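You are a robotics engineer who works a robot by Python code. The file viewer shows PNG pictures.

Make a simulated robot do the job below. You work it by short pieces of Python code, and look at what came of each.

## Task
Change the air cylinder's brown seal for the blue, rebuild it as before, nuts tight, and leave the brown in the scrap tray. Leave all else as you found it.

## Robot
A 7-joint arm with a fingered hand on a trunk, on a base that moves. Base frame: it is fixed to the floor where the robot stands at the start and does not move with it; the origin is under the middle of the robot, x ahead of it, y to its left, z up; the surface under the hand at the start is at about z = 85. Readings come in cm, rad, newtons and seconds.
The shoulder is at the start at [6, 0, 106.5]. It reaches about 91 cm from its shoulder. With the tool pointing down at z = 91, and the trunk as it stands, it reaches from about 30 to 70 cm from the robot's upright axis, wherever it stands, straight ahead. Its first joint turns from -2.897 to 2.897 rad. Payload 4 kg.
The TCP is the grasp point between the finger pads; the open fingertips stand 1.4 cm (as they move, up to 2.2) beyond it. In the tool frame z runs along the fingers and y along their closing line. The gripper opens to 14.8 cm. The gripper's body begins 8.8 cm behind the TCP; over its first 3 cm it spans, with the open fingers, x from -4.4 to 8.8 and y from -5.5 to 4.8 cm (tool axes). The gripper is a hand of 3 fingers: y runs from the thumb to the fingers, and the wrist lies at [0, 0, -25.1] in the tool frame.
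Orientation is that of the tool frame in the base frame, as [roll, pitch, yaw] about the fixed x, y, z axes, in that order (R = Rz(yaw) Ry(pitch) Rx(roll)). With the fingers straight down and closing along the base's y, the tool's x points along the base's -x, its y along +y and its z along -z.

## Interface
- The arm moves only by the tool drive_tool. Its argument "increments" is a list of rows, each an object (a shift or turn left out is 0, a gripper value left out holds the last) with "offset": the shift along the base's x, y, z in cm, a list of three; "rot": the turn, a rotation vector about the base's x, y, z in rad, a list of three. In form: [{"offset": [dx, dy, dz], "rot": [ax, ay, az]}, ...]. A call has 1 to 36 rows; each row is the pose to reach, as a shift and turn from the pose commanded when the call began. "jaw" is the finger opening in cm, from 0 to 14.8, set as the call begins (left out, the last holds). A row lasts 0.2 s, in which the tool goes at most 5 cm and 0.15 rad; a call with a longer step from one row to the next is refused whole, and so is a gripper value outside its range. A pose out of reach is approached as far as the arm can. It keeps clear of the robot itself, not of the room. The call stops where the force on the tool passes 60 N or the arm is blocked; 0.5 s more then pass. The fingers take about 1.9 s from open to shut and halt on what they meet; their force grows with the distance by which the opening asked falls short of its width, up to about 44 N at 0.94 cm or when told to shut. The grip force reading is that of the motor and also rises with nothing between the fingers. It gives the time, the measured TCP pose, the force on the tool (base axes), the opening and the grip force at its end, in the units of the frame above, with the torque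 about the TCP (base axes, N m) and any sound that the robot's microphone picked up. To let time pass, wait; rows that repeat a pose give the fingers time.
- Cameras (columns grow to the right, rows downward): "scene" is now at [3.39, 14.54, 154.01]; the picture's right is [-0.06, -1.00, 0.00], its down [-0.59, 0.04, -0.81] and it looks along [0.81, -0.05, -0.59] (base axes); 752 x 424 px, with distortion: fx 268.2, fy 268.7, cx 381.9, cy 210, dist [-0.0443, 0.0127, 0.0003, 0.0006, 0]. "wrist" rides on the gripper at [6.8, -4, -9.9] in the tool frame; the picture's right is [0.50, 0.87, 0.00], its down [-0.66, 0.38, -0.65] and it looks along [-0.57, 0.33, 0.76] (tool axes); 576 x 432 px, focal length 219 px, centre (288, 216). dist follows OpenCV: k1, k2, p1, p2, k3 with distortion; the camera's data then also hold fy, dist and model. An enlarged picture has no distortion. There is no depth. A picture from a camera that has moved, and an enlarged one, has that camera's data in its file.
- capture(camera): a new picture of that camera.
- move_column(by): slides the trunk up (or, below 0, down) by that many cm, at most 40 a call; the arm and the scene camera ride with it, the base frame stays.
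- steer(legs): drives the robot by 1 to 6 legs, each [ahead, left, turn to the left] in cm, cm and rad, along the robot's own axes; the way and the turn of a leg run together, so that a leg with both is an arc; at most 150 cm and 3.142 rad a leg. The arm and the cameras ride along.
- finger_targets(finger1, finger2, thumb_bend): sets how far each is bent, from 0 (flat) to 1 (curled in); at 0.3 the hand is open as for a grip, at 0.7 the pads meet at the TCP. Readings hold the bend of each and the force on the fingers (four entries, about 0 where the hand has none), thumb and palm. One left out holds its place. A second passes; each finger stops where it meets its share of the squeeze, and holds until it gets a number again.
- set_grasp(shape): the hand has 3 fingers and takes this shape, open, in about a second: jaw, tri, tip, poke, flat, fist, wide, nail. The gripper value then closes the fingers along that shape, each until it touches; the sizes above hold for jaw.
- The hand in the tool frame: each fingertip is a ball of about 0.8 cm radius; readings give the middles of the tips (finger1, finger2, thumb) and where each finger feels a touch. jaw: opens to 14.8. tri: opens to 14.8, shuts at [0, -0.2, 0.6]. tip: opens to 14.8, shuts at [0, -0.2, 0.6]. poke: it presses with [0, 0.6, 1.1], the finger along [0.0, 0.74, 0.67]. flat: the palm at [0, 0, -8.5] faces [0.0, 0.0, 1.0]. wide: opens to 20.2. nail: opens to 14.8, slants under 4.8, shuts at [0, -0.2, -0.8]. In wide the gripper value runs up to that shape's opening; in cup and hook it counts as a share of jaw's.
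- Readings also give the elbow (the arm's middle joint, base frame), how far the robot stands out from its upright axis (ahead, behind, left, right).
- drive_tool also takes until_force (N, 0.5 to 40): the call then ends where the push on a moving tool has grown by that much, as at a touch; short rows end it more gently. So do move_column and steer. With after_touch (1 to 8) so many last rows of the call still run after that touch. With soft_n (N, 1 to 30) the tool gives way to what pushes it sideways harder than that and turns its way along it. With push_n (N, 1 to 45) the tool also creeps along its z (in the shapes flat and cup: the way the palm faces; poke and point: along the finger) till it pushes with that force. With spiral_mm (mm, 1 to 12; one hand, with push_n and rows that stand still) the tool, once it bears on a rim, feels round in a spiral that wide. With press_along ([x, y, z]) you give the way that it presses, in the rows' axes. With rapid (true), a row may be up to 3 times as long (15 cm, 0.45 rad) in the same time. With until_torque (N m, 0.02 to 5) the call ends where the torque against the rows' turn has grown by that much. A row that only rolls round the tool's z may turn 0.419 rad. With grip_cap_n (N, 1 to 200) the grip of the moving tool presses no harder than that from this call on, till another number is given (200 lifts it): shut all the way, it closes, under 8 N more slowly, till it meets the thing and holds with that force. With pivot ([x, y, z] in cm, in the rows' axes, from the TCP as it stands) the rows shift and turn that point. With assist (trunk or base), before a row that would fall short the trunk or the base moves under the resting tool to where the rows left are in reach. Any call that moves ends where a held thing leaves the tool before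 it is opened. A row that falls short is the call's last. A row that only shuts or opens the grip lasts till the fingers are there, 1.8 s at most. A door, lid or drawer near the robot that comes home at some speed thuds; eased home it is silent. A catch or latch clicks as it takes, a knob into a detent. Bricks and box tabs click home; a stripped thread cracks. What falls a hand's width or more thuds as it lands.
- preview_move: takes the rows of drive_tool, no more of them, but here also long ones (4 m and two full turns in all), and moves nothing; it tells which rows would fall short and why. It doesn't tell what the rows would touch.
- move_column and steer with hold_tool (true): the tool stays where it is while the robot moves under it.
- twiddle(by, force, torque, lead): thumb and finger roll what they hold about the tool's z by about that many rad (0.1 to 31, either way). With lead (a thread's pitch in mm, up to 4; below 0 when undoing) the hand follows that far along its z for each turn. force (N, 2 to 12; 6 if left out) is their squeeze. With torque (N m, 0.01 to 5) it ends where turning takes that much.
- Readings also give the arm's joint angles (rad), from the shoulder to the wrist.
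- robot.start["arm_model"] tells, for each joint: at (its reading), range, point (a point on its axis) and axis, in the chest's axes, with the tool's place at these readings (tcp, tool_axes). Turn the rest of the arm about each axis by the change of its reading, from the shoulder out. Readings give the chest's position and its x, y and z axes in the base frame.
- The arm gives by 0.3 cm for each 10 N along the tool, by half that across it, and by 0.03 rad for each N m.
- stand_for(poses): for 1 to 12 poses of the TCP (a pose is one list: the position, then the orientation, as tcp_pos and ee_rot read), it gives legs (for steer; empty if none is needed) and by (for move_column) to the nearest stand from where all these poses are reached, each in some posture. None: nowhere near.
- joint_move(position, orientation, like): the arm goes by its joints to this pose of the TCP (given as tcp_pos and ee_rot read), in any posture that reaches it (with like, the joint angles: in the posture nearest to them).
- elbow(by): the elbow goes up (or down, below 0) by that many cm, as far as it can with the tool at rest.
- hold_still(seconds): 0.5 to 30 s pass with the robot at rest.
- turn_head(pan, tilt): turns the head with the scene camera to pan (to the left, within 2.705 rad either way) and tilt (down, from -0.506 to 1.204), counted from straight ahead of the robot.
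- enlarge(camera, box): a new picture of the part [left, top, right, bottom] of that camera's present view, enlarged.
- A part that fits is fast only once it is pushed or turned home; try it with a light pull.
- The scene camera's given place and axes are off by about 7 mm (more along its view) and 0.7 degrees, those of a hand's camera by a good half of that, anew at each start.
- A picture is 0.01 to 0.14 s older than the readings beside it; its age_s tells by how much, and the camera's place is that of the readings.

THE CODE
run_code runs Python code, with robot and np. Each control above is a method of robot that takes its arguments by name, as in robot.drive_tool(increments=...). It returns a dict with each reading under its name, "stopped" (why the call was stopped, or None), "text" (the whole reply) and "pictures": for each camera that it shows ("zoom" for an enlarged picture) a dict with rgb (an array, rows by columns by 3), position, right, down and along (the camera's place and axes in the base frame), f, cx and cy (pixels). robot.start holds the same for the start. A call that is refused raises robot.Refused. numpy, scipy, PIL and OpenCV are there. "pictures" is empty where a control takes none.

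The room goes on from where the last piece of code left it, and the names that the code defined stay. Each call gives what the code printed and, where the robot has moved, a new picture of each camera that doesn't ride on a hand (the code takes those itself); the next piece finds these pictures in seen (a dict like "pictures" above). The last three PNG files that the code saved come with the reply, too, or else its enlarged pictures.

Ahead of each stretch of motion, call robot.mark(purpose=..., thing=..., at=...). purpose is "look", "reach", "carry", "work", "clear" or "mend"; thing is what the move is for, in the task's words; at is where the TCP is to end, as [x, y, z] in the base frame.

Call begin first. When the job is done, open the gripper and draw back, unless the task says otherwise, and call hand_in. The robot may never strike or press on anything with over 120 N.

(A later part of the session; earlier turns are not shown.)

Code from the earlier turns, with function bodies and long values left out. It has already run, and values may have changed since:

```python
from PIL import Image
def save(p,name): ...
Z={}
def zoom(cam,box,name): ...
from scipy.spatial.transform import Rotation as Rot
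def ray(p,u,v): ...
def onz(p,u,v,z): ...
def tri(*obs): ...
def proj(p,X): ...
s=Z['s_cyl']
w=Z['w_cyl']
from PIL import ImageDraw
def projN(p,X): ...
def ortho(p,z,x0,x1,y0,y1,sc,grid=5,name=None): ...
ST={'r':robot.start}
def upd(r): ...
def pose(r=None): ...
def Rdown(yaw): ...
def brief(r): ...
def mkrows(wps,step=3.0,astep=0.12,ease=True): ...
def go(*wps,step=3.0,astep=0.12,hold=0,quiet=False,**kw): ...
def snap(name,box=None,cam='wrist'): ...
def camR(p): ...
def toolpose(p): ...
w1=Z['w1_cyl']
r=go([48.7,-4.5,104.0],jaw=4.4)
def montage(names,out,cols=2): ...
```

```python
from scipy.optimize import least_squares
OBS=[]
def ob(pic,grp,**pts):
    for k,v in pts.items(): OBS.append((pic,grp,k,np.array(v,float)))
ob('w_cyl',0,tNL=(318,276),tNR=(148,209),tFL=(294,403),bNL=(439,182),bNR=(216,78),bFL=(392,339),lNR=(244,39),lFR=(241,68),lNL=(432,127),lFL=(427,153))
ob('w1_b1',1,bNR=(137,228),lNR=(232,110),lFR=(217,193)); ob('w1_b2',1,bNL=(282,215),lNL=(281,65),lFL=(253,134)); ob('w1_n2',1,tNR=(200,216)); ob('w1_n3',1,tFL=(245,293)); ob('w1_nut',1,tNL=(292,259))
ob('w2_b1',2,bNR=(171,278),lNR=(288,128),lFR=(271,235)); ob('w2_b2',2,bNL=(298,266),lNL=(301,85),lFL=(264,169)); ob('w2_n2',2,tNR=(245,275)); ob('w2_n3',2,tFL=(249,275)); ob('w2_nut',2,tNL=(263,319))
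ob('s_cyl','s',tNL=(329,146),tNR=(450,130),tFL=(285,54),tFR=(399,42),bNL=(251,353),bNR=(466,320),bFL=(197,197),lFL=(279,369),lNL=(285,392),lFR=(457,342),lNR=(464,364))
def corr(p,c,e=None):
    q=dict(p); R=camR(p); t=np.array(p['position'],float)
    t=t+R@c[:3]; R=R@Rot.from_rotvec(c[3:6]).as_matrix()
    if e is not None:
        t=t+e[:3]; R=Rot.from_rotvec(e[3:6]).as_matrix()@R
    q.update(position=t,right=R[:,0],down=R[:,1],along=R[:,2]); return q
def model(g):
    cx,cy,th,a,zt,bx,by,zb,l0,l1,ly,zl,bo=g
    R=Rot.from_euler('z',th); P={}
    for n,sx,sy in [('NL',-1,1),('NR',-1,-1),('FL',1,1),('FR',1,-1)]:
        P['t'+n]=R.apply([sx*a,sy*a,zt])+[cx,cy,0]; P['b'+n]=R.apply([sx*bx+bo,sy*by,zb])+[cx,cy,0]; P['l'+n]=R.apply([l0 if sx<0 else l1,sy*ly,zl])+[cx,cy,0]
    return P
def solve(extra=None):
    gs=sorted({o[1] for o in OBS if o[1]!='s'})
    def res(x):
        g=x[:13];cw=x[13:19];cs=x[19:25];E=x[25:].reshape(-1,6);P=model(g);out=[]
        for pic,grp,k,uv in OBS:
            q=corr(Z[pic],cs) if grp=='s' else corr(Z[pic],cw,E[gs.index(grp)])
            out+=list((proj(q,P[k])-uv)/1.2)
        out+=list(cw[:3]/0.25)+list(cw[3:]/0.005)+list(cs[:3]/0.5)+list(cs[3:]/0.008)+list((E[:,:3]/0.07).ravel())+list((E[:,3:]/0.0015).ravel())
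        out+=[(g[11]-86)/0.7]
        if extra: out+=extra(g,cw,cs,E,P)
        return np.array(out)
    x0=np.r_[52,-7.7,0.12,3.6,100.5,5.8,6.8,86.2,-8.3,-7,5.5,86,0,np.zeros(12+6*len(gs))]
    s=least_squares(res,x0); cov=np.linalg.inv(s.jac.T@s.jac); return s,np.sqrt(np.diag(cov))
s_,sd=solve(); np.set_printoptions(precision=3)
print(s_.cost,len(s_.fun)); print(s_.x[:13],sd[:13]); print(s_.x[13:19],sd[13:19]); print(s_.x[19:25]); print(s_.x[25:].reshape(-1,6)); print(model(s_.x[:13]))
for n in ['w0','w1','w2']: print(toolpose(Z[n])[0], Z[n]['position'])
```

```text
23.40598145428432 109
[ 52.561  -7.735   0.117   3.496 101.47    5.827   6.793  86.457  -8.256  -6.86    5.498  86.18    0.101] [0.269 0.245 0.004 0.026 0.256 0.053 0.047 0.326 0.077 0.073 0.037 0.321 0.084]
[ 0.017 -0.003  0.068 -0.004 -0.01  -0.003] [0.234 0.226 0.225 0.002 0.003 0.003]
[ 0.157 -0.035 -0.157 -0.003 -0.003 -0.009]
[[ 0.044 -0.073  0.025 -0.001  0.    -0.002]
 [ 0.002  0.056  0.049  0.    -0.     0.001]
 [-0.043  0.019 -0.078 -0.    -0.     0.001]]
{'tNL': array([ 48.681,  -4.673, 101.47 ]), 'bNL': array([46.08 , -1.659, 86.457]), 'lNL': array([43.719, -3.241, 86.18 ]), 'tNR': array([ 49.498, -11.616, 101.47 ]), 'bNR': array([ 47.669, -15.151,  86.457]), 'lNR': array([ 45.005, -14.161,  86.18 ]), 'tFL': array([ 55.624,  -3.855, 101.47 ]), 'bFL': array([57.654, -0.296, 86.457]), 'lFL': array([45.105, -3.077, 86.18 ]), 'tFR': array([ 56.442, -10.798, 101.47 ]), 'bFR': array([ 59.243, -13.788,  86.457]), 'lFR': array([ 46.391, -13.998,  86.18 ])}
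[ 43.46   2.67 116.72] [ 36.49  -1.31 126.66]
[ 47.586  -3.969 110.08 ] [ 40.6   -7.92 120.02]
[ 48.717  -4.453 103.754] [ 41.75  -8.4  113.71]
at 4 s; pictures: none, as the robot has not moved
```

```python
G=s_.x[:13].copy(); CW=s_.x[13:19].copy(); CS=s_.x[19:25].copy(); EE=s_.x[25:].reshape(-1,6); PM=model(G)
def cc(name,e=None):
    p=Z[name] if isinstance(name,str) else name
    return corr(p,CW if p['cam']=='wrist' else CS,e)
def circ(c,r,n=72,R=None):
    t=np.linspace(0,2*np.pi,n+1); v=np.stack([r*np.cos(t),r*np.sin(t),0*t],1)
    if R is not None: v=R.apply(v)
    return np.asarray(c,float)+v
def overlay(q,curves,name=None,sc=1,pts=()):
    im=Image.fromarray(q['rgb']); im=im.resize((im.size[0]*sc,im.size[1]*sc),Image.BICUBIC) if sc!=1 else im; d=ImageDraw.Draw(im)
    cols=[(255,0,0),(0,255,0),(0,255,255),(255,0,255),(255,255,0),(255,255,255)]
    for i,c in enumerate(curves):
        uv=(projN(q,c)+0.5)*sc-0.5; d.line([tuple(x) for x in uv],fill=cols[i%6],width=1)
    for X in pts:
        u,v=(proj(q,X)+0.5)*sc-0.5; d.line([(u-4,v),(u+4,v)],fill=(255,0,0)); d.line([(u,v-4),(u,v+4)],fill=(255,0,0))
    if name: im.save(name)
    return im
def zaxis(q,u,v,xy):  # height on a vertical line
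    o,d=ray(q,u,v); t=(np.asarray(xy[:2])-o[:2])@d[:2]/(d[:2]@d[:2]); X=o+t*d; return X[2],np.linalg.norm(X[:2]-xy[:2])
q=cc('w2_n3',EE[2]); print(zaxis(q,253,250,PM['tFL']))
q2=cc('w2_n2',EE[2]); print(zaxis(q2,264,254,PM['tNR']))
q3=cc('w2_nut',EE[2]); print(zaxis(q3,264,297,PM['tNL']))
def nutc(n,zt=100.8,zb=99.6,r=1.25): 
    c=PM['t'+n]; return [circ([c[0],c[1],zt],r),circ([c[0],c[1],zb],r),circ([c[0],c[1],zt],0.35)]
tips=np.array(ST['r']['fingertips']); pt,Rt=toolpose(Z['w2']); TW=Rt.apply(tips)+pt
def ball(q,c,r):
    d=c-q['position'];d/=np.linalg.norm(d); R=Rot.align_vectors([d],[[0,0,1]])[0]; return circ(c,r,R=R)
montage([overlay(q,nutc('FL')+[ball(q,t,0.8) for t in TW]),overlay(q2,nutc('NR')),overlay(q3,nutc('NL')+[ball(q,t,0.8) for t in TW]),overlay(cc('w2_a',EE[2]),[ball(q,t,0.8) for t in TW])],'a.png')
```

```text
(np.float64(101.02152449107919), np.float64(0.01599772951040283))
(np.float64(101.00936234342598), np.float64(0.01004767499969282))
(np.float64(101.00341206741342), np.float64(0.00961380804523579))
at 4 s; pictures: a.png
```

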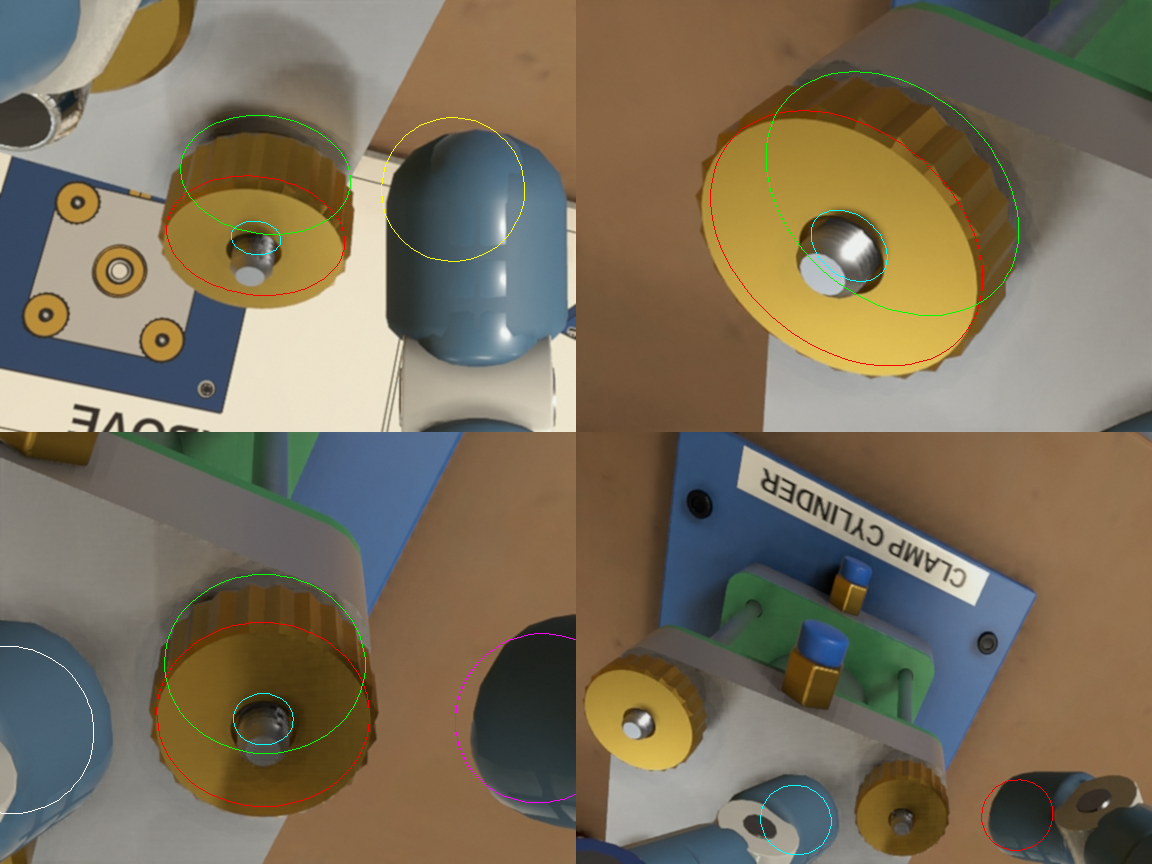

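```python
TOBS=[('w2_nut',2,0,26),('w2_nut',0,0,557),('w2_n3',1,0,477),('w2_n3',1,1,200)]
def extra(g,cw,cs,E,P):
    out=[]
    for pic,i,ax,val in TOBS:
        pt,Rt=toolpose(Z[pic]); X=Rt.apply(Z[pic]['tips'][i])+pt
        out.append((proj(corr(Z[pic],cw),X)[ax]-val)/6)
    return out
s_,sd=solve(extra); print(s_.cost,s_.fun[-4:]); print(s_.x[:13],sd[:13]); print(s_.x[13:19],sd[13:19]); print(s_.x[25:].reshape(-1,6))
G=s_.x[:13].copy(); CW=s_.x[13:19].copy(); CS=s_.x[19:25].copy(); EE=s_.x[25:].reshape(-1,6); PM=model(G); print({k:v for k,v in PM.items() if k[0]=='t'})
print('tool now',toolpose(Z['w2'])[0]+EE[2][:3])
```

```text
24.812933081862862 [ 0.55   0.282 -1.126 -0.228]
[ 52.542  -7.921   0.116   3.497 101.311   5.83    6.797  86.287  -8.264  -6.867   5.501  86.012   0.098] [0.148 0.084 0.004 0.025 0.169 0.052 0.047 0.254 0.076 0.073 0.037 0.249 0.084]
[-0.116 -0.175  0.116 -0.004 -0.01  -0.002] [0.049 0.074 0.147 0.002 0.003 0.003]
[[ 0.049 -0.067  0.029 -0.    -0.    -0.002]
 [ 0.     0.055  0.05   0.    -0.     0.001]
 [-0.047  0.016 -0.08  -0.    -0.     0.001]]
{'tNL': array([ 48.664,  -4.851, 101.311]), 'tNR': array([ 49.471, -11.798, 101.311]), 'tFL': array([ 55.612,  -4.043, 101.311]), 'tFR': array([ 56.419, -10.991, 101.311])}
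tool now [ 48.67   -4.437 103.675]
at 4 s; pictures: none, as the robot has not moved
```

```python
def setpose(p,R=None):
    r=dict(ST['r']); r['tcp_pos']=list(p)
    if R is not None: r['ee_rot']=list(R.as_euler('xyz'))
    ST['r']=r
setpose([48.67,-4.44,103.68])
r=go(([48.66,-4.85,102.0],Rdown(0)),[48.66,-4.85,100.7],step=0.35,until_force=2.5); print(r['text'])
snap('w3'); snap('w3_nut',[230,150,350,240]); print(toolpose(Z['w3'])[0])
```

```text
t 6.0 pos [48.69, -5.0, 101.03] rot [3.14, -0.001, -3.141] F [-0.1, 0.6, 0.8] T [0.01, 0.01, 0.0] gap 4.26 ff 0.0 [0.0, 0.3, 0.0, 0.0, 0.1, 0.0] stop None
time: 6.0
tcp_pos: [48.69, -5.0, 101.03]
ee_rot: [3.14, -0.001, -3.141]
ft_force: [-0.1, 0.6, 0.8]
torque: [0.01, 0.01, 0.0]
finger_gap: 4.26
finger_force: 0.0
shape: tip
bend: [0.58, 0.59, 0.58]
finger forces: [0.0, 0.3, 0.0, 0.0, 0.1, 0.0]
fingertips: [[2.64, 1.39, 0.62], [-2.53, 1.55, 0.58], [-0.03, -2.95, 0.61]]
joint angles: [0.541, 0.309, 0.518, 1.778, -0.169, 1.098, -1.538]
elbow: [18.18, -5.41, 137.52]
joints allow a turn about the tool's z of: [4.712, -2.269]
trunk travel left (down, up): [-50.0, 9.0]
robot x, y, heading: [-0.09, 0.24, -0.003]
stands out: [55.2, 28.5, 32.8, 26.1]
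chest position: [-0.05, 0.05, 106.59]
chest axes: [[1.0, 0.0, 0.0], [0.0, 1.0, 0.0], [0.0, 0.0, 1.0]]
head pan, tilt: [-0.059, 0.632]
[ 48.825  -4.994 100.935]
at 6 s; pictures: scene, w3.png, w3_nut.png
```

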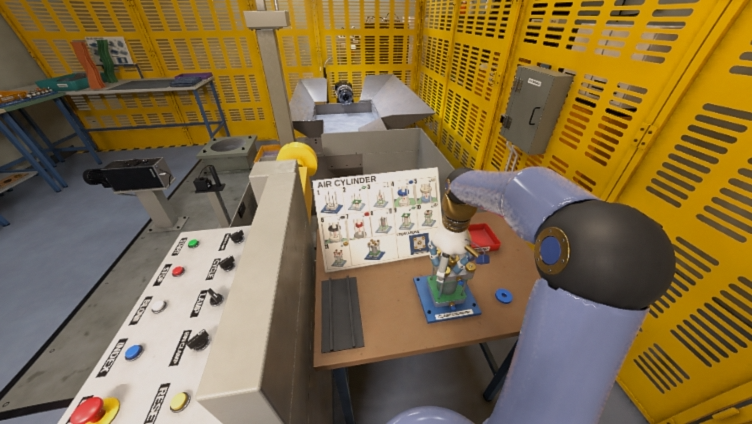

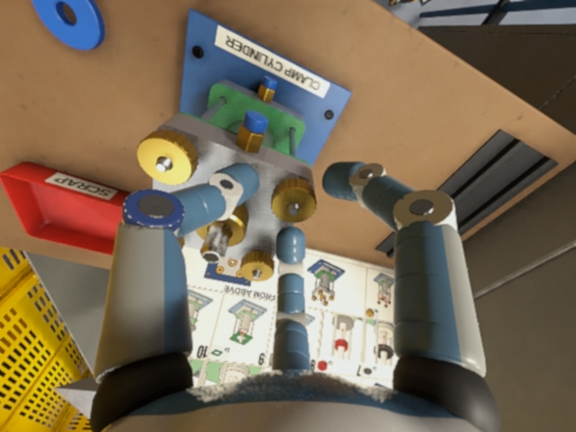

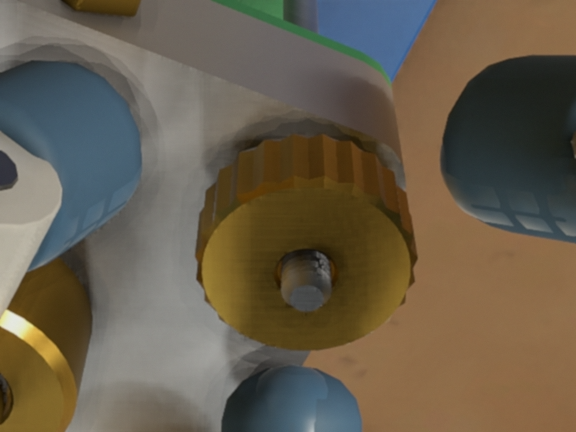

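```python
def rel(name,u,v,z):
    p=Z[name]; X=onz(cc(name),u,v,z); pt,Rt=toolpose(p); return X,X-pt
print(rel('w3_nut',305,296,101.31))
snap('w3_b',[180,20,350,150]); snap('w3_n2',[125,125,215,195]); snap('w3_n3',[190,225,290,300])
montage(['w3_b','w3_n2','w3_n3'],'a.png')
```

```text
(array([ 48.536,  -5.006, 101.31 ]), array([-0.288, -0.012,  0.375]))
at 6 s; pictures: w3_n2.png, w3_n3.png, a.png
```

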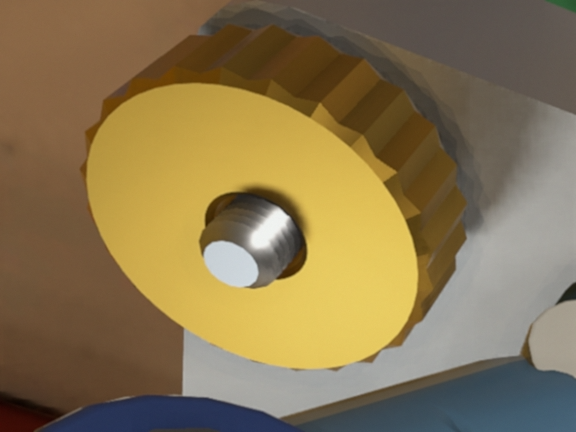

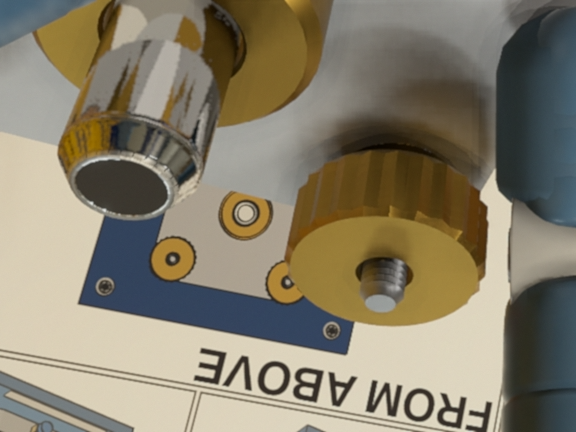

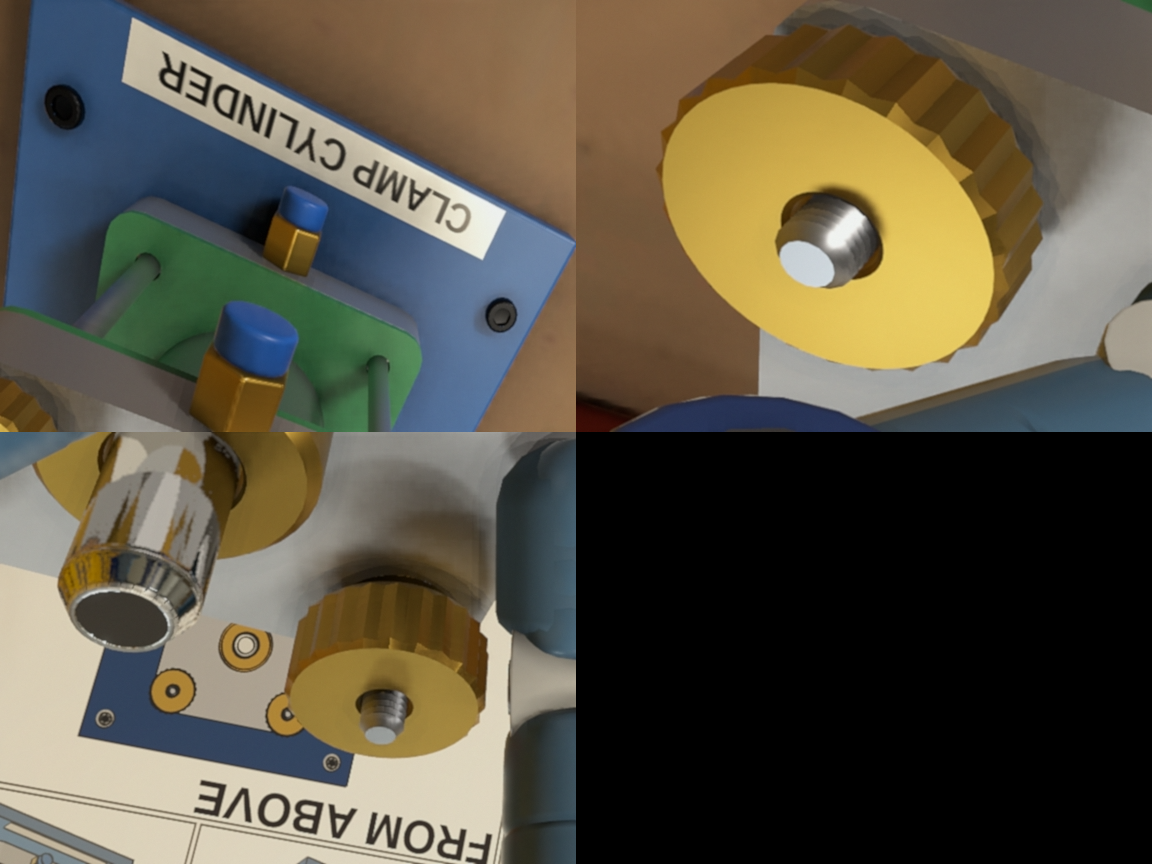

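```python
ob('w3_b',3,bNR=(64,107),bNL=(501,316),lNR=(131,18),lFR=(122,82),lNL=(505,210),lFL=(485,259)); ob('w3_n2',3,tNR=(231,264)); ob('w3_n3',3,tFL=(380,303)); ob('w3_nut',3,tNL=(305,297))
def refit():
    global G,CW,CS,EE,PM
    s_,sd=solve(extra); G=s_.x[:13].copy(); CW=s_.x[13:19].copy(); CS=s_.x[19:25].copy(); EE=s_.x[25:].reshape(-1,6); PM=model(G)
    print(s_.cost,len(s_.fun),G,CW,EE,sep='\n'); print({k:v for k,v in PM.items() if k[0]=='t'})
refit()
def truetool(name,e):
    p=corr(Z[name],np.zeros(6),e); return toolpose(p)
print(truetool('w3',EE[3])[0])
q=cc('w3_n3',EE[3]); print('piston top',zaxis(q,122,186,G[:2]), np.linalg.norm(onz(q,74,180,103.6)-onz(q,168,192,103.6)), np.linalg.norm(onz(q,59,150,103.2)-onz(q,203,175,103.2)))
```

```text
32.302322356604535
137
[ 52.52   -7.957   0.116   3.5   101.275   5.831   6.802  86.252  -8.321  -6.925   5.507  85.991   0.045]
[-0.12  -0.135  0.123 -0.001 -0.01  -0.001]
[[ 0.05  -0.078  0.033 -0.001 -0.    -0.002]
 [-0.012  0.022  0.047  0.    -0.     0.001]
 [-0.078 -0.024 -0.092 -0.    -0.     0.001]
 [ 0.042  0.084  0.009 -0.     0.    -0.001]]
{'tNL': array([ 48.639,  -4.886, 101.275]), 'tNR': array([ 49.449, -11.838, 101.275]), 'tFL': array([ 55.591,  -4.076, 101.275]), 'tFR': array([ 56.402, -11.028, 101.275])}
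[ 48.869  -4.917 100.943]
piston top (np.float64(103.02568857547926), np.float64(0.0009808218310445086)) 0.8224661467699106 1.3079081197431106
at 6 s; pictures: none, as the robot has not moved
```

```python
def shift(d,rot=(0,0,0),n=1,hold=0,**kw):
    d=np.array(d,float);rot=np.array(rot,float)
    rows=[{'offset':[float(x) for x in d*(k+1)/n],'rot':[float(x) for x in rot*(k+1)/n]} for k in range(n)]; rows+=[rows[-1]]*hold
    r=upd(robot.drive_tool(increments=rows,**kw)); brief(r); return r
r=shift([-0.23,0.03,0.22],jaw=3.3)
robot.mark(purpose='work',thing='near left nut',at=[48.64,-4.89,101.2])
r=upd(robot.twiddle(by=-0.5,force=8,lead=-1.0)); print(r['text'])
snap('w4'); snap('w4_nut',[230,150,350,240])
```

```text
t 6.6 pos [48.43, -4.73, 101.19] rot [-3.141, 0.0, -3.141] F [0.0, 0.4, 0.2] T [0.0, 0.0, 0.02] gap 3.48 ff 10.3 [0.4, 0.5, 0.1, 0.0, 0.1, 0.0] stop None
time: 12.2
tcp_pos: [48.36, -4.87, 101.08]
ee_rot: [-3.141, 0.004, -2.644]
ft_force: [-0.2, 1.4, 0.0]
mean force: [-0.18, -0.16, 0.25]
torque: [0.01, -0.02, 0.02]
finger_gap: 4.15
finger_force: 0.0
shape: tip
bend: [0.59, 0.59, 0.59]
finger forces: [0.0, 0.0, 0.0, 0.1, 0.0, 0.0]
fingertips: [[2.57, 1.4, 0.57], [-2.41, 1.41, 0.66], [0.06, -2.93, 0.51]]
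joint angles: [0.611, 0.305, 0.599, 1.794, -0.19, 1.094, -2.016]
elbow: [17.85, -5.95, 137.73]
trunk travel left (down, up): [-50.0, 9.0]
robot x, y, heading: [-0.09, 0.24, -0.003]
stands out: [53.2, 28.5, 32.8, 26.1]
chest position: [-0.04, 0.05, 106.58]
chest axes: [[1.0, 0.0, -0.0001], [0.0, 1.0, 0.0], [0.0001, 0.0, 1.0]]
head pan, tilt: [-0.059, 0.632]
fingers rolled: -0.506
strokes: 1
at 12 s; pictures: scene, w4.png, w4_nut.png
```

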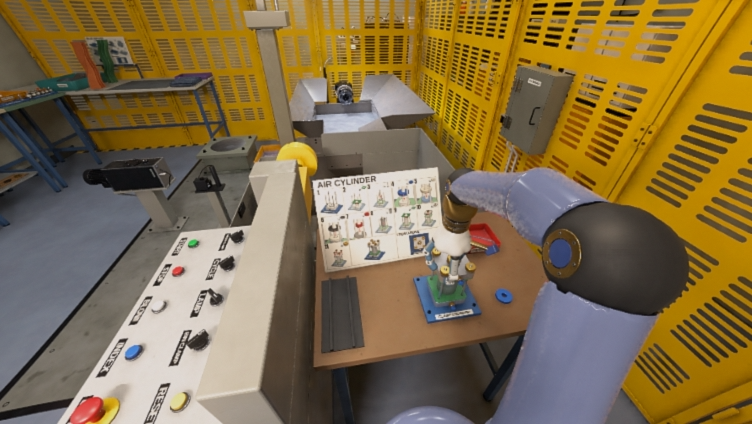

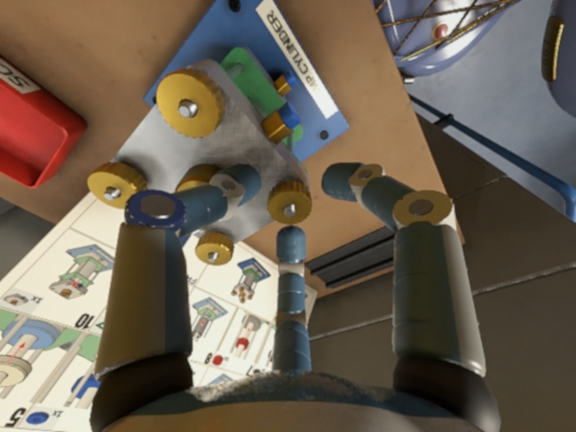

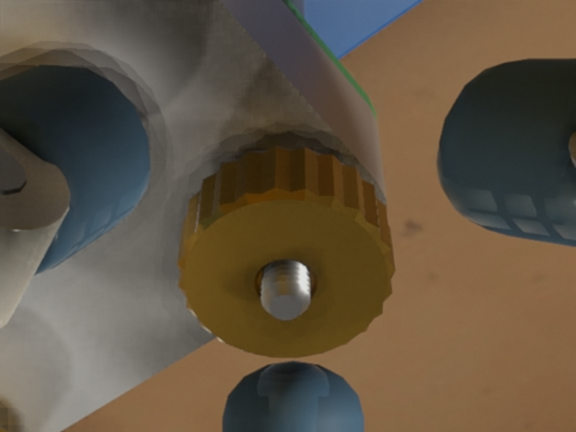

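```python
import time
def toolray(name,u,v):
    p=Z[name]; o,d=ray(cc(name),u,v); pt,Rt=toolpose(p); return Rt.inv().apply(o-pt),Rt.inv().apply(d)
def onside(name,u,v,fi,w):
    o,d=toolray(name,u,v); ang=np.radians([30,150,-90][fi]); er=np.array([np.cos(ang),np.sin(ang),0]); et=np.array([-er[1],er[0],0]); s=np.sign(o@et)
    t=(s*w-o@et)/(d@et); X=o+t*d; return np.round([X@er,X[2]],2)
for w_ in [0.8,1.0]:
    print(w_)
    print('open thumb',onside('w0',130,144,2,w_),onside('w0',115,204,2,w_+.1),'f1',onside('w0',458,146,0,w_),onside('w0',470,204,0,w_+.1))
    print('gap5 thumb',onside('w1',210,178,2,w_),onside('w1',134,206,2,w_+.1),'f1',onside('w1',378,169,0,w_),onside('w1',433,206,0,w_+.1))
    print('gap4.2 thumb',onside('w2',227,185,2,w_),onside('w2',154,207,2,w_+.1),'f1',onside('w2',367,173,0,w_),onside('w2',422,207,0,w_+.1))
snap('s4_hand',[425,215,490,290],'scene'); snap('w4_th',[115,140,275,260]); snap('w4_f2',[230,220,350,380])
```

```text
0.8
open thumb [ 7.81 -1.45] [ 6.62 -4.64] f1 [ 7.78 -1.65] [ 6.58 -4.6 ]
gap5 thumb [ 4.63 -1.37] [ 6.19 -4.46] f1 [ 4.97 -0.87] [ 5.76 -4.18]
gap4.2 thumb [ 3.85 -1.33] [ 5.71 -4.21] f1 [ 4.48 -0.81] [ 5.49 -4.05]
1.0
open thumb [ 7.68 -1.72] [ 6.53 -4.8 ] f1 [ 7.66 -1.91] [ 6.5  -4.77]
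gap5 thumb [ 4.61 -1.64] [ 6.12 -4.63] f1 [ 4.94 -1.16] [ 5.71 -4.36]
gap4.2 thumb [ 3.86 -1.6 ] [ 5.66 -4.39] f1 [ 4.47 -1.09] [ 5.44 -4.24]
at 12 s; pictures: s4_hand.png, w4_th.png, w4_f2.png
```

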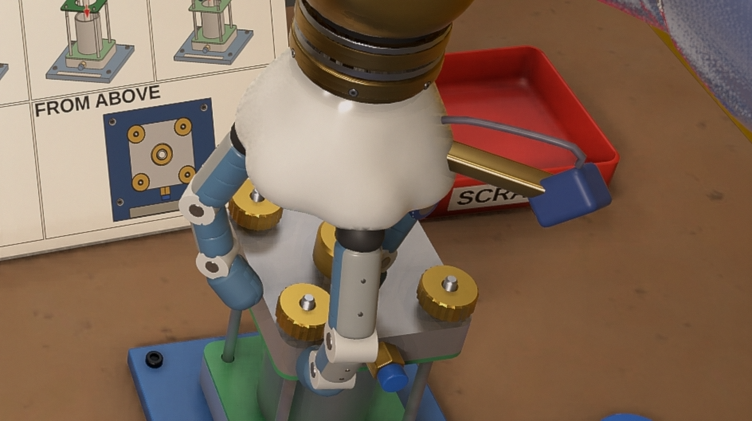

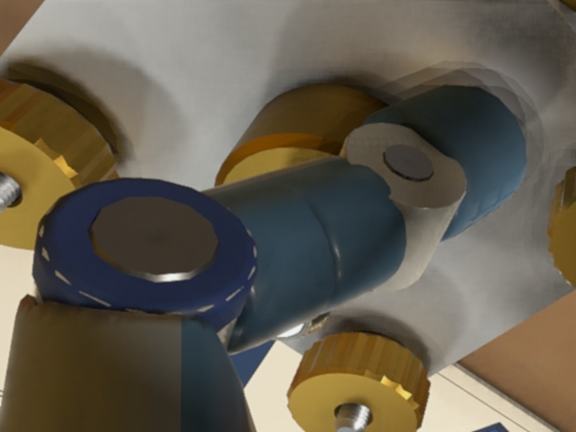

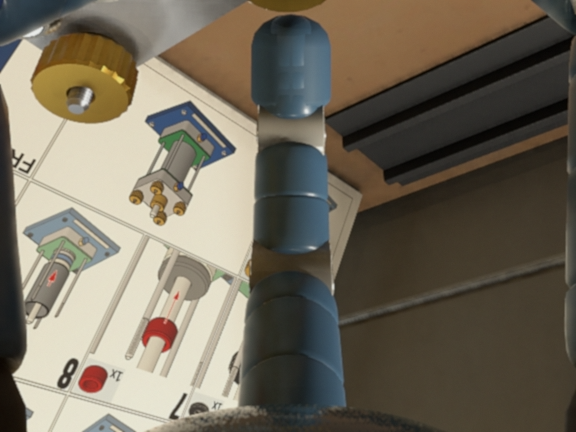

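```python
snap('w4_b',[215,0,365,150]); snap('w4_n2',[145,70,235,140]); snap('w4_n3',[175,220,255,280]); snap('w4_n4',[75,155,155,215])
montage(['w4_b','w4_n2','w4_n3','w4_n4'],'a.png'); snap('w4_n1',[255,175,325,230])
```

```text
at 12 s; pictures: w4_n4.png, a.png, w4_n1.png
```

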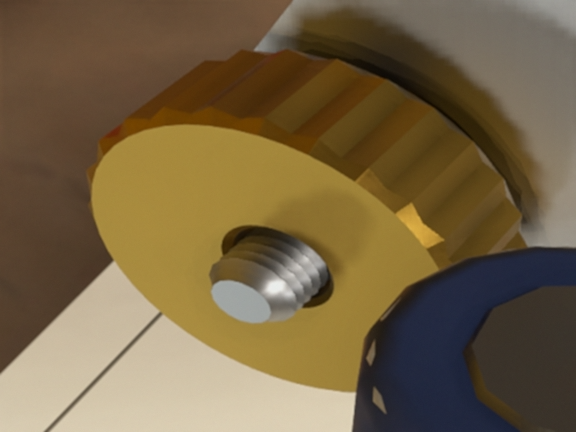

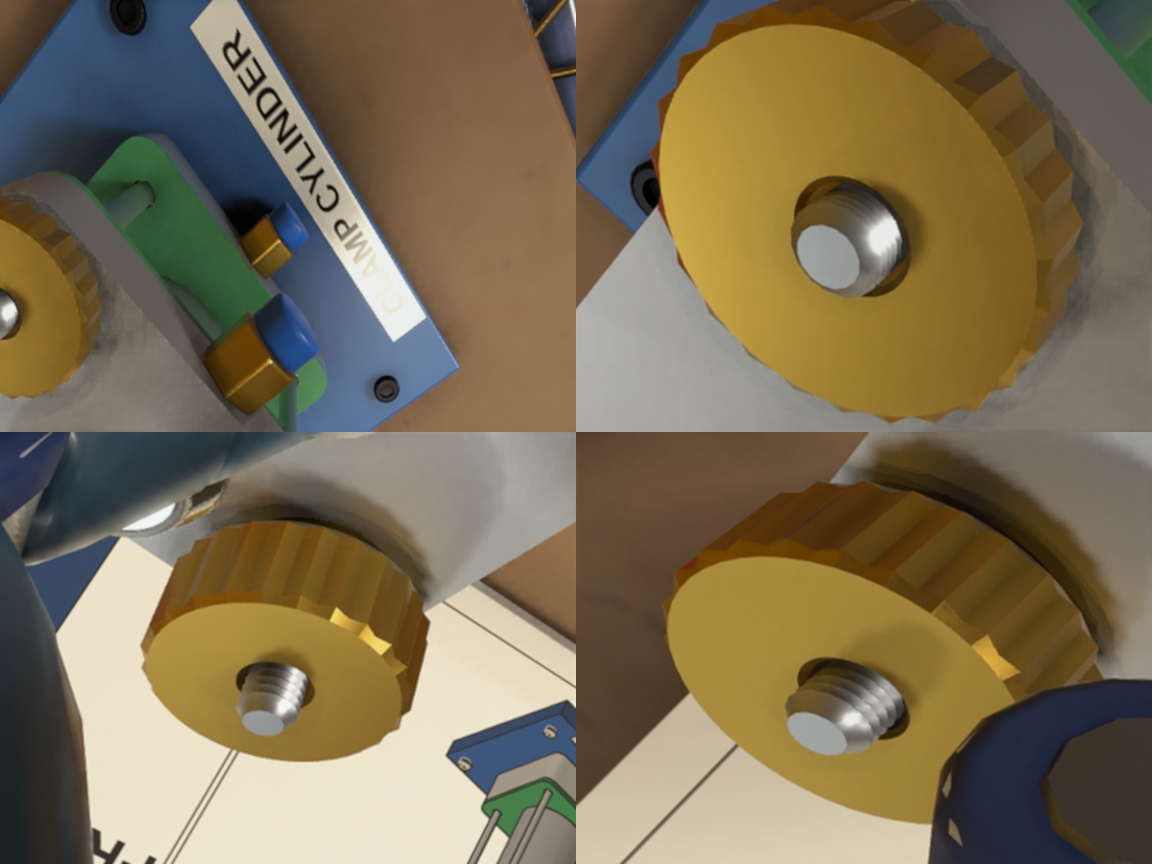

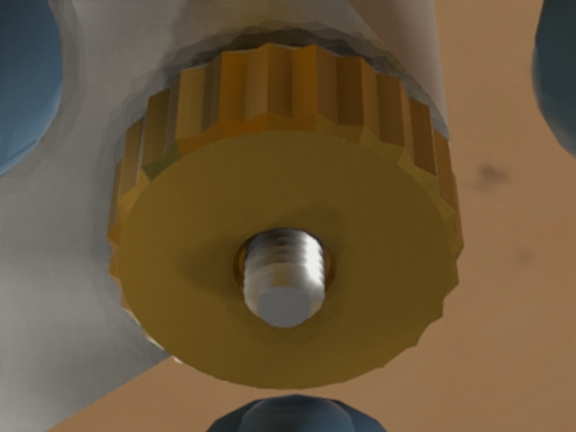

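```python
ob('w4_b',4,bNR=(128,12),bNL=(386,389),lFR=(190,28),lNL=(426,317),lFL=(393,342)); ob('w4_n2',4,tNR=(252,257)); ob('w4_n3',4,tFL=(263,291)); ob('w4_n4',4,tFR=(241,301)); ob('w4_n1',4,tNL=(285,306))
refit(); print(truetool('w4',EE[4])[0])
def fitcircle(q,uvs,xy=None,r=None,z=None,x0=None):
    # horizontal circle from edge pixels; free: whatever is None
    uvs=np.array(uvs,float); rays=[ray(q,*uv) for uv in uvs]
    def unpack(x):
        i=0
        if xy is None: c=x[0:2];i=2
        else: c=np.asarray(xy[:2])
        if r is None: rr=x[i];i+=1
        else: rr=r
        zz=x[i] if z is None else z
        return c,rr,zz
    def f(x):
        c,rr,zz=unpack(x); return [np.linalg.norm((o+d*(zz-o[2])/d[2])[:2]-c)-rr for o,d in rays]
    s=least_squares(f,x0); return unpack(s.x),np.round(s.fun,3)
print(fitcircle(cc('w4_n1',EE[4]),[(285,131),(121,255),(456,262),(290,389),(175,352),(404,352),(170,162),(402,162)],xy=PM['tNL'],x0=[1.2,100.8]))
print(fitcircle(cc('w4_n3',EE[4]),[(275,171),(148,230),(400,268),(290,329),(200,308),(200,180),(360,206)],xy=PM['tFL'],x0=[1.2,100.8]))
```

```text
40.17732076571914
161
[ 52.377  -7.95    0.116   3.478 101.456   5.808   6.768  86.461  -8.269  -6.877   5.48   86.212   0.065]
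[-0.118 -0.152  0.028 -0.    -0.009 -0.001]
[[ 0.071 -0.08   0.029 -0.    -0.001 -0.002]
 [-0.002  0.055  0.051  0.001 -0.001  0.001]
 [-0.077  0.014 -0.051 -0.    -0.001  0.001]
 [ 0.039  0.126  0.07   0.    -0.    -0.001]
 [-0.031 -0.108 -0.102 -0.002  0.001  0.001]]
{'tNL': array([ 48.52 ,  -4.897, 101.456]), 'tNR': array([ 49.325, -11.807, 101.456]), 'tFL': array([ 55.43 ,  -4.092, 101.456]), 'tFR': array([ 56.235, -11.002, 101.456])}
[ 48.489  -4.799 101.136]
((array([48.52 , -4.897]), np.float64(1.2448073105503192), np.float64(100.99988129443133)), array([-0.025, -0.025,  0.028,  0.008, -0.031,  0.015,  0.008,  0.022]))
((array([55.43 , -4.092]), np.float64(1.2448472605772534), np.float64(101.02655645418203)), array([ 0.042, -0.018, -0.02 , -0.033,  0.056, -0.032,  0.005]))
at 12 s; pictures: none, as the robot has not moved
```

```python
def roll(a,dz=0,jaw=None,pre=1,d=(0,0,0),**kw):
    n=int(np.ceil(abs(a)/0.41))
    rows=[{'offset':[0,0,0],'rot':[0,0,0]}]*pre
    d=np.array(d,float)+[0,0,dz]
    rows+=[{'offset':[float(x) for x in d*(k+1)/n],'rot':[0,0,float(a*(k+1)/n)]} for k in range(n)]
    if jaw is not None: kw['jaw']=jaw
    return upd(robot.drive_tool(increments=rows,**kw))
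A=np.radians(74)
r=roll(-A,jaw=3.6,pre=0,d=(0.03,-0.08,0.1)); brief(r); print(r['fingertips'])
snap('w5_n1',[255,175,325,230])
r=roll(A,jaw=0,grip_cap_n=25); print(r['text'])
snap('w6_n1',[255,175,325,230]); snap('w6')
```

```text
t 13.4 pos [48.4, -4.88, 101.28] rot [-3.141, 0.008, 2.346] F [0.1, 1.1, 0.7] T [-0.01, 0.02, 0.03] gap 3.64 ff 0.0 [0.0, 0.0, 0.0, 0.0, 0.0, 0.0] stop None
[[2.29, 1.22, 0.6], [-2.41, 1.27, 0.6], [-0.02, -2.6, 0.7]]
time: 16.2
tcp_pos: [48.45, -4.89, 101.18]
ee_rot: [-3.139, 0.006, -2.64]
ft_force: [1.6, 1.0, -0.6]
torque: [-0.03, -0.01, -0.02]
finger_gap: 2.17
finger_force: 24.4
shape: tip
bend: [0.65, 0.65, 0.64]
finger forces: [23.0, 21.6, 0.0, 0.1, 23.0, 0.0]
fingertips: [[1.58, 0.99, 0.51], [-1.46, 0.76, 0.5], [0.06, -1.78, 0.5]]
touch: [[1.19, 0.7, 0.51], [-1.13, 0.6, 0.44], [0.11, -1.31, 0.48]]
joint angles: [0.583, 0.298, 0.56, 1.791, -0.176, 1.094, -2.032]
elbow: [17.73, -5.36, 137.88]
joints allow a turn about the tool's z of: [5.236, -1.047]
trunk travel left (down, up): [-50.0, 9.0]
robot x, y, heading: [-0.09, 0.24, -0.003]
stands out: [53.3, 28.5, 32.8, 26.1]
chest position: [-0.01, 0.06, 106.58]
chest axes: [[1.0, 0.0001, -0.0005], [-0.0001, 1.0, -0.0001], [0.0005, 0.0001, 1.0]]
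head pan, tilt: [-0.059, 0.632]
at 16 s; pictures: scene, w5_n1.png, w6_n1.png, w6.png
```

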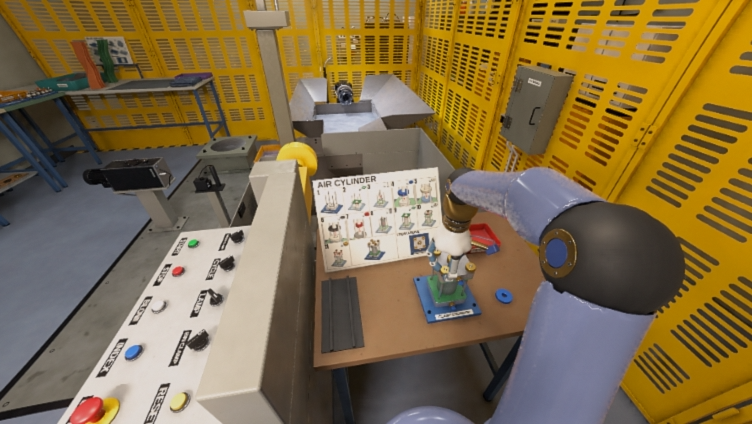

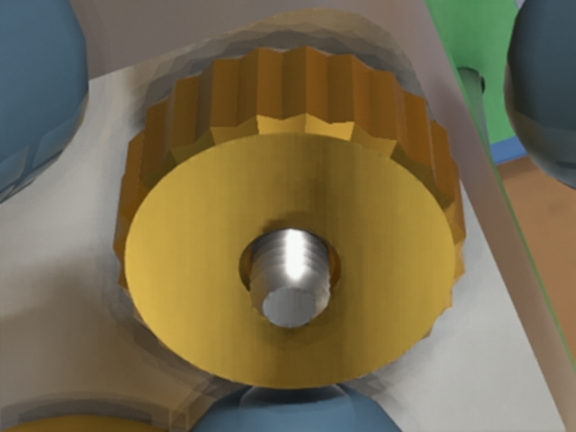

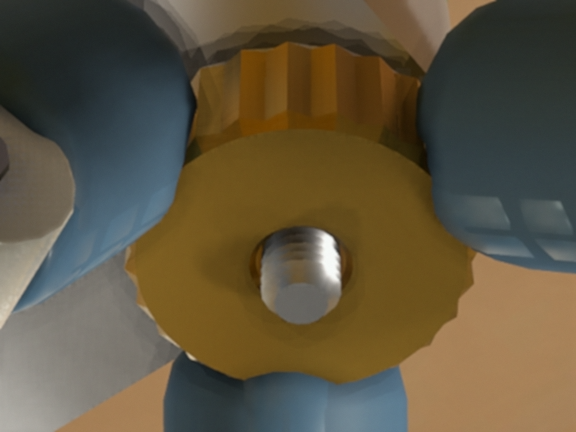

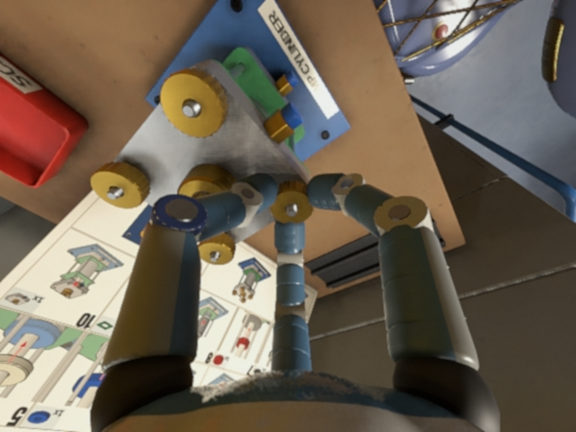

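```python
def stroke(a,dz=0,cap=10,gap=3.4,d=(0,0,0)):
    r1=roll(-a,jaw=gap,dz=dz,d=d)
    r=roll(a,jaw=0,grip_cap_n=cap)
    print(r['time'],r['tcp_pos'],r['ee_rot'][2],'F',r['ft_force'],'Tz',r['torque'][2],'gap',r['finger_gap'],r['finger forces'],'| open',r1['finger_gap'],r1['finger forces'],r1['stopped'],r['stopped'])
    return r
t0=time.time()
for i in range(5): r=stroke(A,dz=0.02)
print(time.time()-t0)
snap('w7_n1',[255,175,325,230])
```

```text
20.6 [48.61, -4.77, 101.35] -2.637 F [-0.6, -0.4, 0.6] Tz -0.07 gap 2.28 [9.0, 7.8, 0.0, 0.0, 8.1, 0.0] | open 3.36 [0.0, 0.1, 0.1, 0.0, 0.0, 0.0] None None
25.1 [48.42, -4.8, 101.37] -2.637 F [3.2, 2.2, 0.0] Tz -0.05 gap 2.4 [7.8, 8.9, 0.0, 0.1, 8.1, 0.1] | open 3.41 [0.0, 0.0, 0.0, 0.0, 0.0, 0.1] None None
29.3 [48.37, -4.93, 101.4] -2.641 F [2.7, 3.3, 0.9] Tz -0.01 gap 2.04 [9.4, 9.6, 0.1, 0.1, 10.1, 0.0] | open 3.44 [0.0, 0.1, 0.0, 0.0, 0.0, 0.0] None None
34.5 [48.49, -4.91, 101.38] -2.637 F [-0.4, 1.4, 0.0] Tz -0.01 gap 2.25 [9.9, 8.0, 0.1, 0.1, 9.4, 0.0] | open 3.57 [0.1, 0.0, 0.1, 0.0, 0.0, 0.1] None None
38.9 [48.49, -4.85, 101.37] -2.643 F [0.9, 1.8, 0.2] Tz -0.04 gap 2.32 [9.9, 8.4, 0.0, 0.0, 8.8, 0.0] | open 3.33 [0.1, 0.1, 0.0, 0.0, 0.0, 0.1] None None
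18.194580554962158
at 39 s; pictures: scene, w7_n1.png
```

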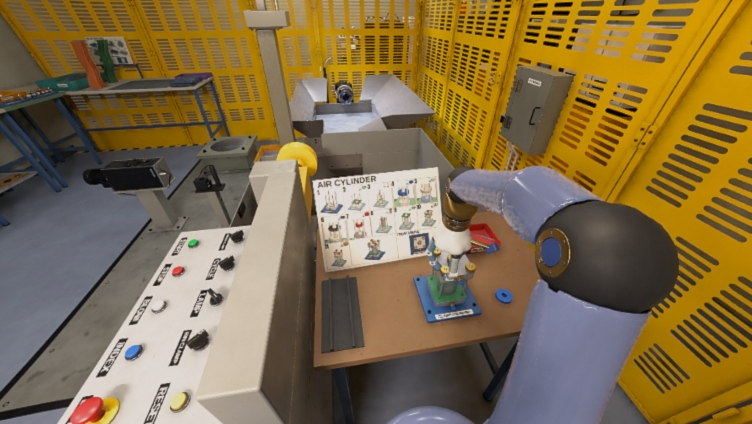

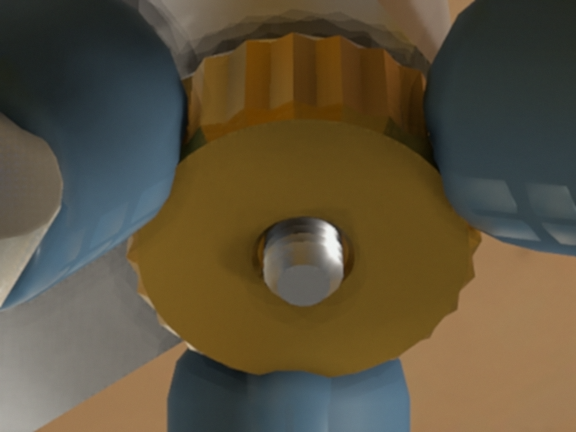

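```python
def roll(a,dz=0,jaw=None,pre=1,d=(0,0,0),post=0,**kw):
    n=int(np.ceil(abs(a)/0.41))
    rows=[{'offset':[0,0,0],'rot':[0,0,0]}]*pre
    d=np.array(d,float)+[0,0,dz]
    rows+=[{'offset':[float(x) for x in d*(k+1)/n],'rot':[0,0,float(a*(k+1)/n)]} for k in range(n)]
    rows+=[rows[-1]]*post
    if jaw is not None: kw['jaw']=jaw
    return upd(robot.drive_tool(increments=rows,**kw))
def stroke(a,pull=0.15,cap=12,gap=3.3,d=(0,0,0),shut=1.9):
    lead=0.1*a/(2*np.pi)
    r1=roll(-a,jaw=gap,dz=-ST.get('pull',0),d=d)
    r=roll(a,jaw=shut,grip_cap_n=cap,dz=lead+pull); ST['pull']=pull
    print(r1['time'],r['time'],r['tcp_pos'],r['ee_rot'][2],'F',r['ft_force'],'Tz',r['torque'][2],'gap',r['finger_gap'],r['finger forces'],'| open',r1['finger_gap'],r1['finger forces'],r1['stopped'],r['stopped'])
    return r
for i in range(5): r=stroke(A,d=(0.0,0.04,0) if i==0 else (0,0,0))
snap('w8_n1',[255,175,325,230])
```

```text
41.1 43.2 [48.41, -4.82, 101.4] -2.642 F [-0.8, 2.6, -2.7] Tz -0.01 gap 2.44 [10.2, 9.3, 0.1, 0.0, 7.4, 0.1] | open 3.34 [0.0, 0.0, 0.0, 0.0, 0.1, 0.1] None None
45.8 47.8 [48.48, -4.86, 101.45] -2.644 F [-1.2, -0.1, -6.8] Tz -0.03 gap 2.27 [10.6, 8.2, 0.0, 0.0, 9.4, 0.0] | open 3.24 [0.1, 0.1, 0.1, 0.0, 0.0, 0.0] None None
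50.5 52.5 [48.5, -4.81, 101.41] -2.638 F [-0.6, -0.3, -1.3] Tz -0.02 gap 2.45 [9.6, 8.1, 0.0, 0.1, 9.0, 0.0] | open 3.28 [0.0, 0.0, 0.1, 0.0, 0.1, 0.1] None None
55.0 56.8 [48.35, -4.8, 101.36] -2.644 F [-0.5, 0.7, -2.0] Tz -0.02 gap 2.38 [9.6, 9.0, 0.0, 0.0, 9.7, 0.0] | open 3.32 [0.0, 0.0, 0.0, 0.0, 0.0, 0.0] None None
59.1 61.1 [48.36, -4.83, 101.56] -2.639 F [0.8, 0.1, -5.4] Tz -0.04 gap 2.38 [9.1, 8.1, 0.0, 0.0, 9.3, 0.0] | open 3.18 [0.0, 0.0, 0.1, 0.0, 0.0, 0.0] None None
at 61 s; pictures: scene, w8_n1.png
```

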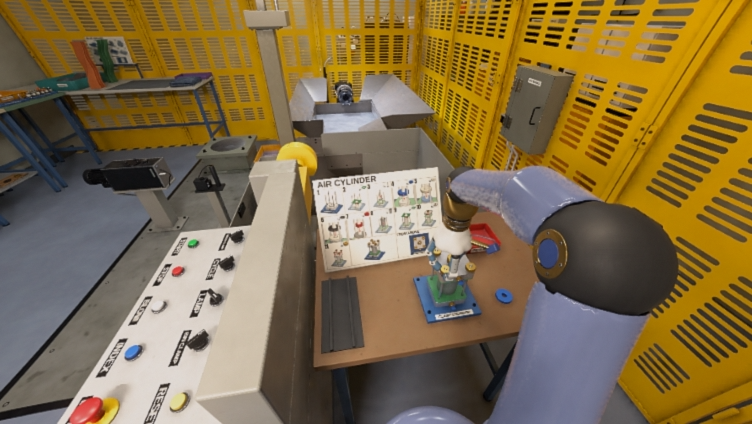

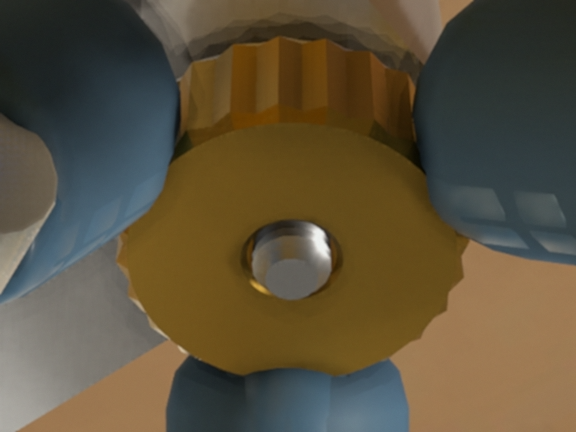

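```python
NS=11
for i in range(14):
    r=stroke(A,pull=0.22); NS+=1
    if r['ft_force'][2]>-1.5 or r['stopped']: break
print(NS); snap('w9_n1',[255,165,335,230])
```

```text
63.8 65.7 [48.39, -4.83, 101.54] -2.646 F [0.0, -0.2, -4.5] Tz -0.06 gap 2.49 [9.4, 9.4, 0.1, 0.0, 9.4, 0.0] | open 3.21 [0.0, 0.0, 0.0, 0.1, 0.0, 0.0] None None
68.3 70.1 [48.49, -4.92, 101.59] -2.642 F [-1.3, 1.0, -3.6] Tz -0.01 gap 2.24 [10.6, 7.9, 0.0, 0.0, 9.3, 0.1] | open 3.13 [0.1, 0.0, 0.1, 0.0, 0.1, 0.1] None None
72.9 74.6 [48.43, -4.74, 101.4] -2.642 F [-1.4, -0.3, -4.1] Tz -0.06 gap 2.32 [9.9, 8.2, 0.0, 0.1, 9.1, 0.0] | open 3.04 [0.0, 0.2, 0.0, 0.0, 0.0, 0.1] None None
76.8 78.7 [48.55, -4.78, 101.52] -2.641 F [-1.4, -0.6, -8.4] Tz -0.04 gap 2.46 [9.8, 7.3, 0.1, 0.0, 8.2, 0.0] | open 3.28 [0.1, 0.0, 0.0, 0.0, 0.0, 0.0] None None
81.3 83.5 [48.43, -4.94, 101.59] -2.638 F [0.9, -1.2, -3.6] Tz -0.02 gap 2.35 [9.4, 8.0, 0.0, 0.0, 10.2, 0.0] | open 3.18 [0.0, 0.1, 0.0, 0.1, 0.0, 0.1] None None
86.0 88.0 [48.55, -4.92, 101.55] -2.643 F [-2.1, 0.1, -4.8] Tz -0.02 gap 2.3 [9.5, 7.8, 0.0, 0.1, 8.6, 0.0] | open 3.14 [0.1, 0.0, 0.0, 0.0, 0.1, 0.1] None None
90.5 92.4 [48.53, -4.89, 101.59] -2.643 F [-1.0, 0.5, -3.0] Tz -0.07 gap 2.33 [9.7, 8.9, 0.0, 0.0, 9.3, 0.1] | open 3.32 [0.0, 0.0, 0.1, 0.1, 0.1, 0.0] None None
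94.8 96.8 [48.51, -4.92, 101.59] -2.644 F [-1.4, 0.5, -4.1] Tz 0.01 gap 2.49 [9.6, 7.7, 0.0, 0.1, 8.6, 0.0] | open 3.29 [0.0, 0.0, 0.0, 0.0, 0.0, 0.0] None None
99.4 101.5 [48.5, -4.83, 101.93] -2.643 F [-0.6, 0.2, -0.7] Tz -0.01 gap 2.45 [11.0, 9.4, 0.1, 0.0, 9.7, 0.0] | open 3.27 [0.1, 0.0, 0.0, 0.1, 0.1, 0.0] None None
20
at 101 s; pictures: scene, w9_n1.png
```

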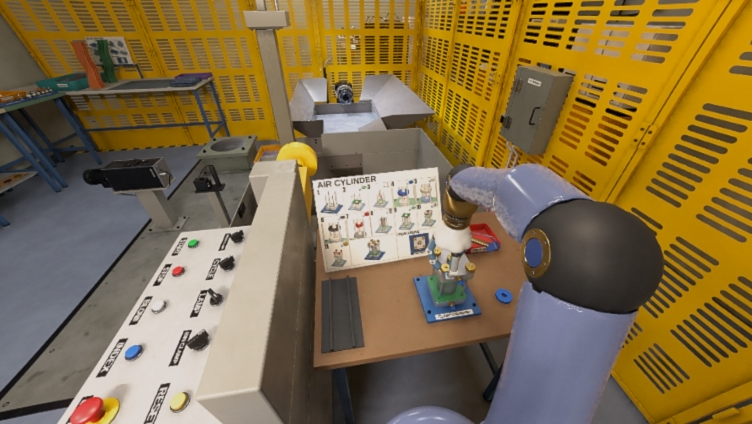

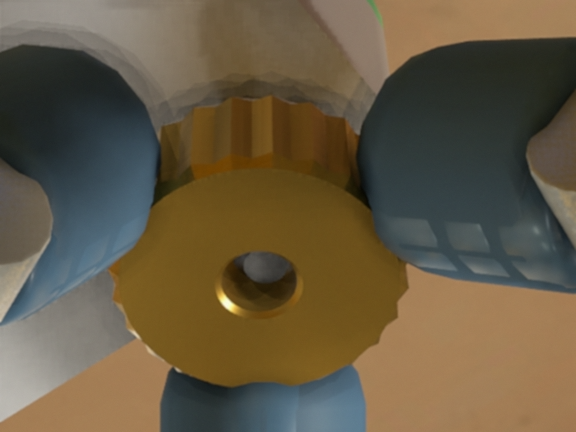

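```python
print(ST['r']['joint angles'],ST['r']['elbow'])
p=snap('s9',[400,195,580,345],'scene')
ortho(cc('s9'),85.2,30,90,-60,10,12,name='a.png')
ortho(cc('w4',EE[4]),85.2,30,90,-60,10,12,name='b.png')
```

```text
[0.393, 0.272, 0.332, 1.77, -0.096, 1.115, -2.101] [17.85, -3.36, 138.06]
at 101 s; pictures: s9.png, a.png, b.png
```

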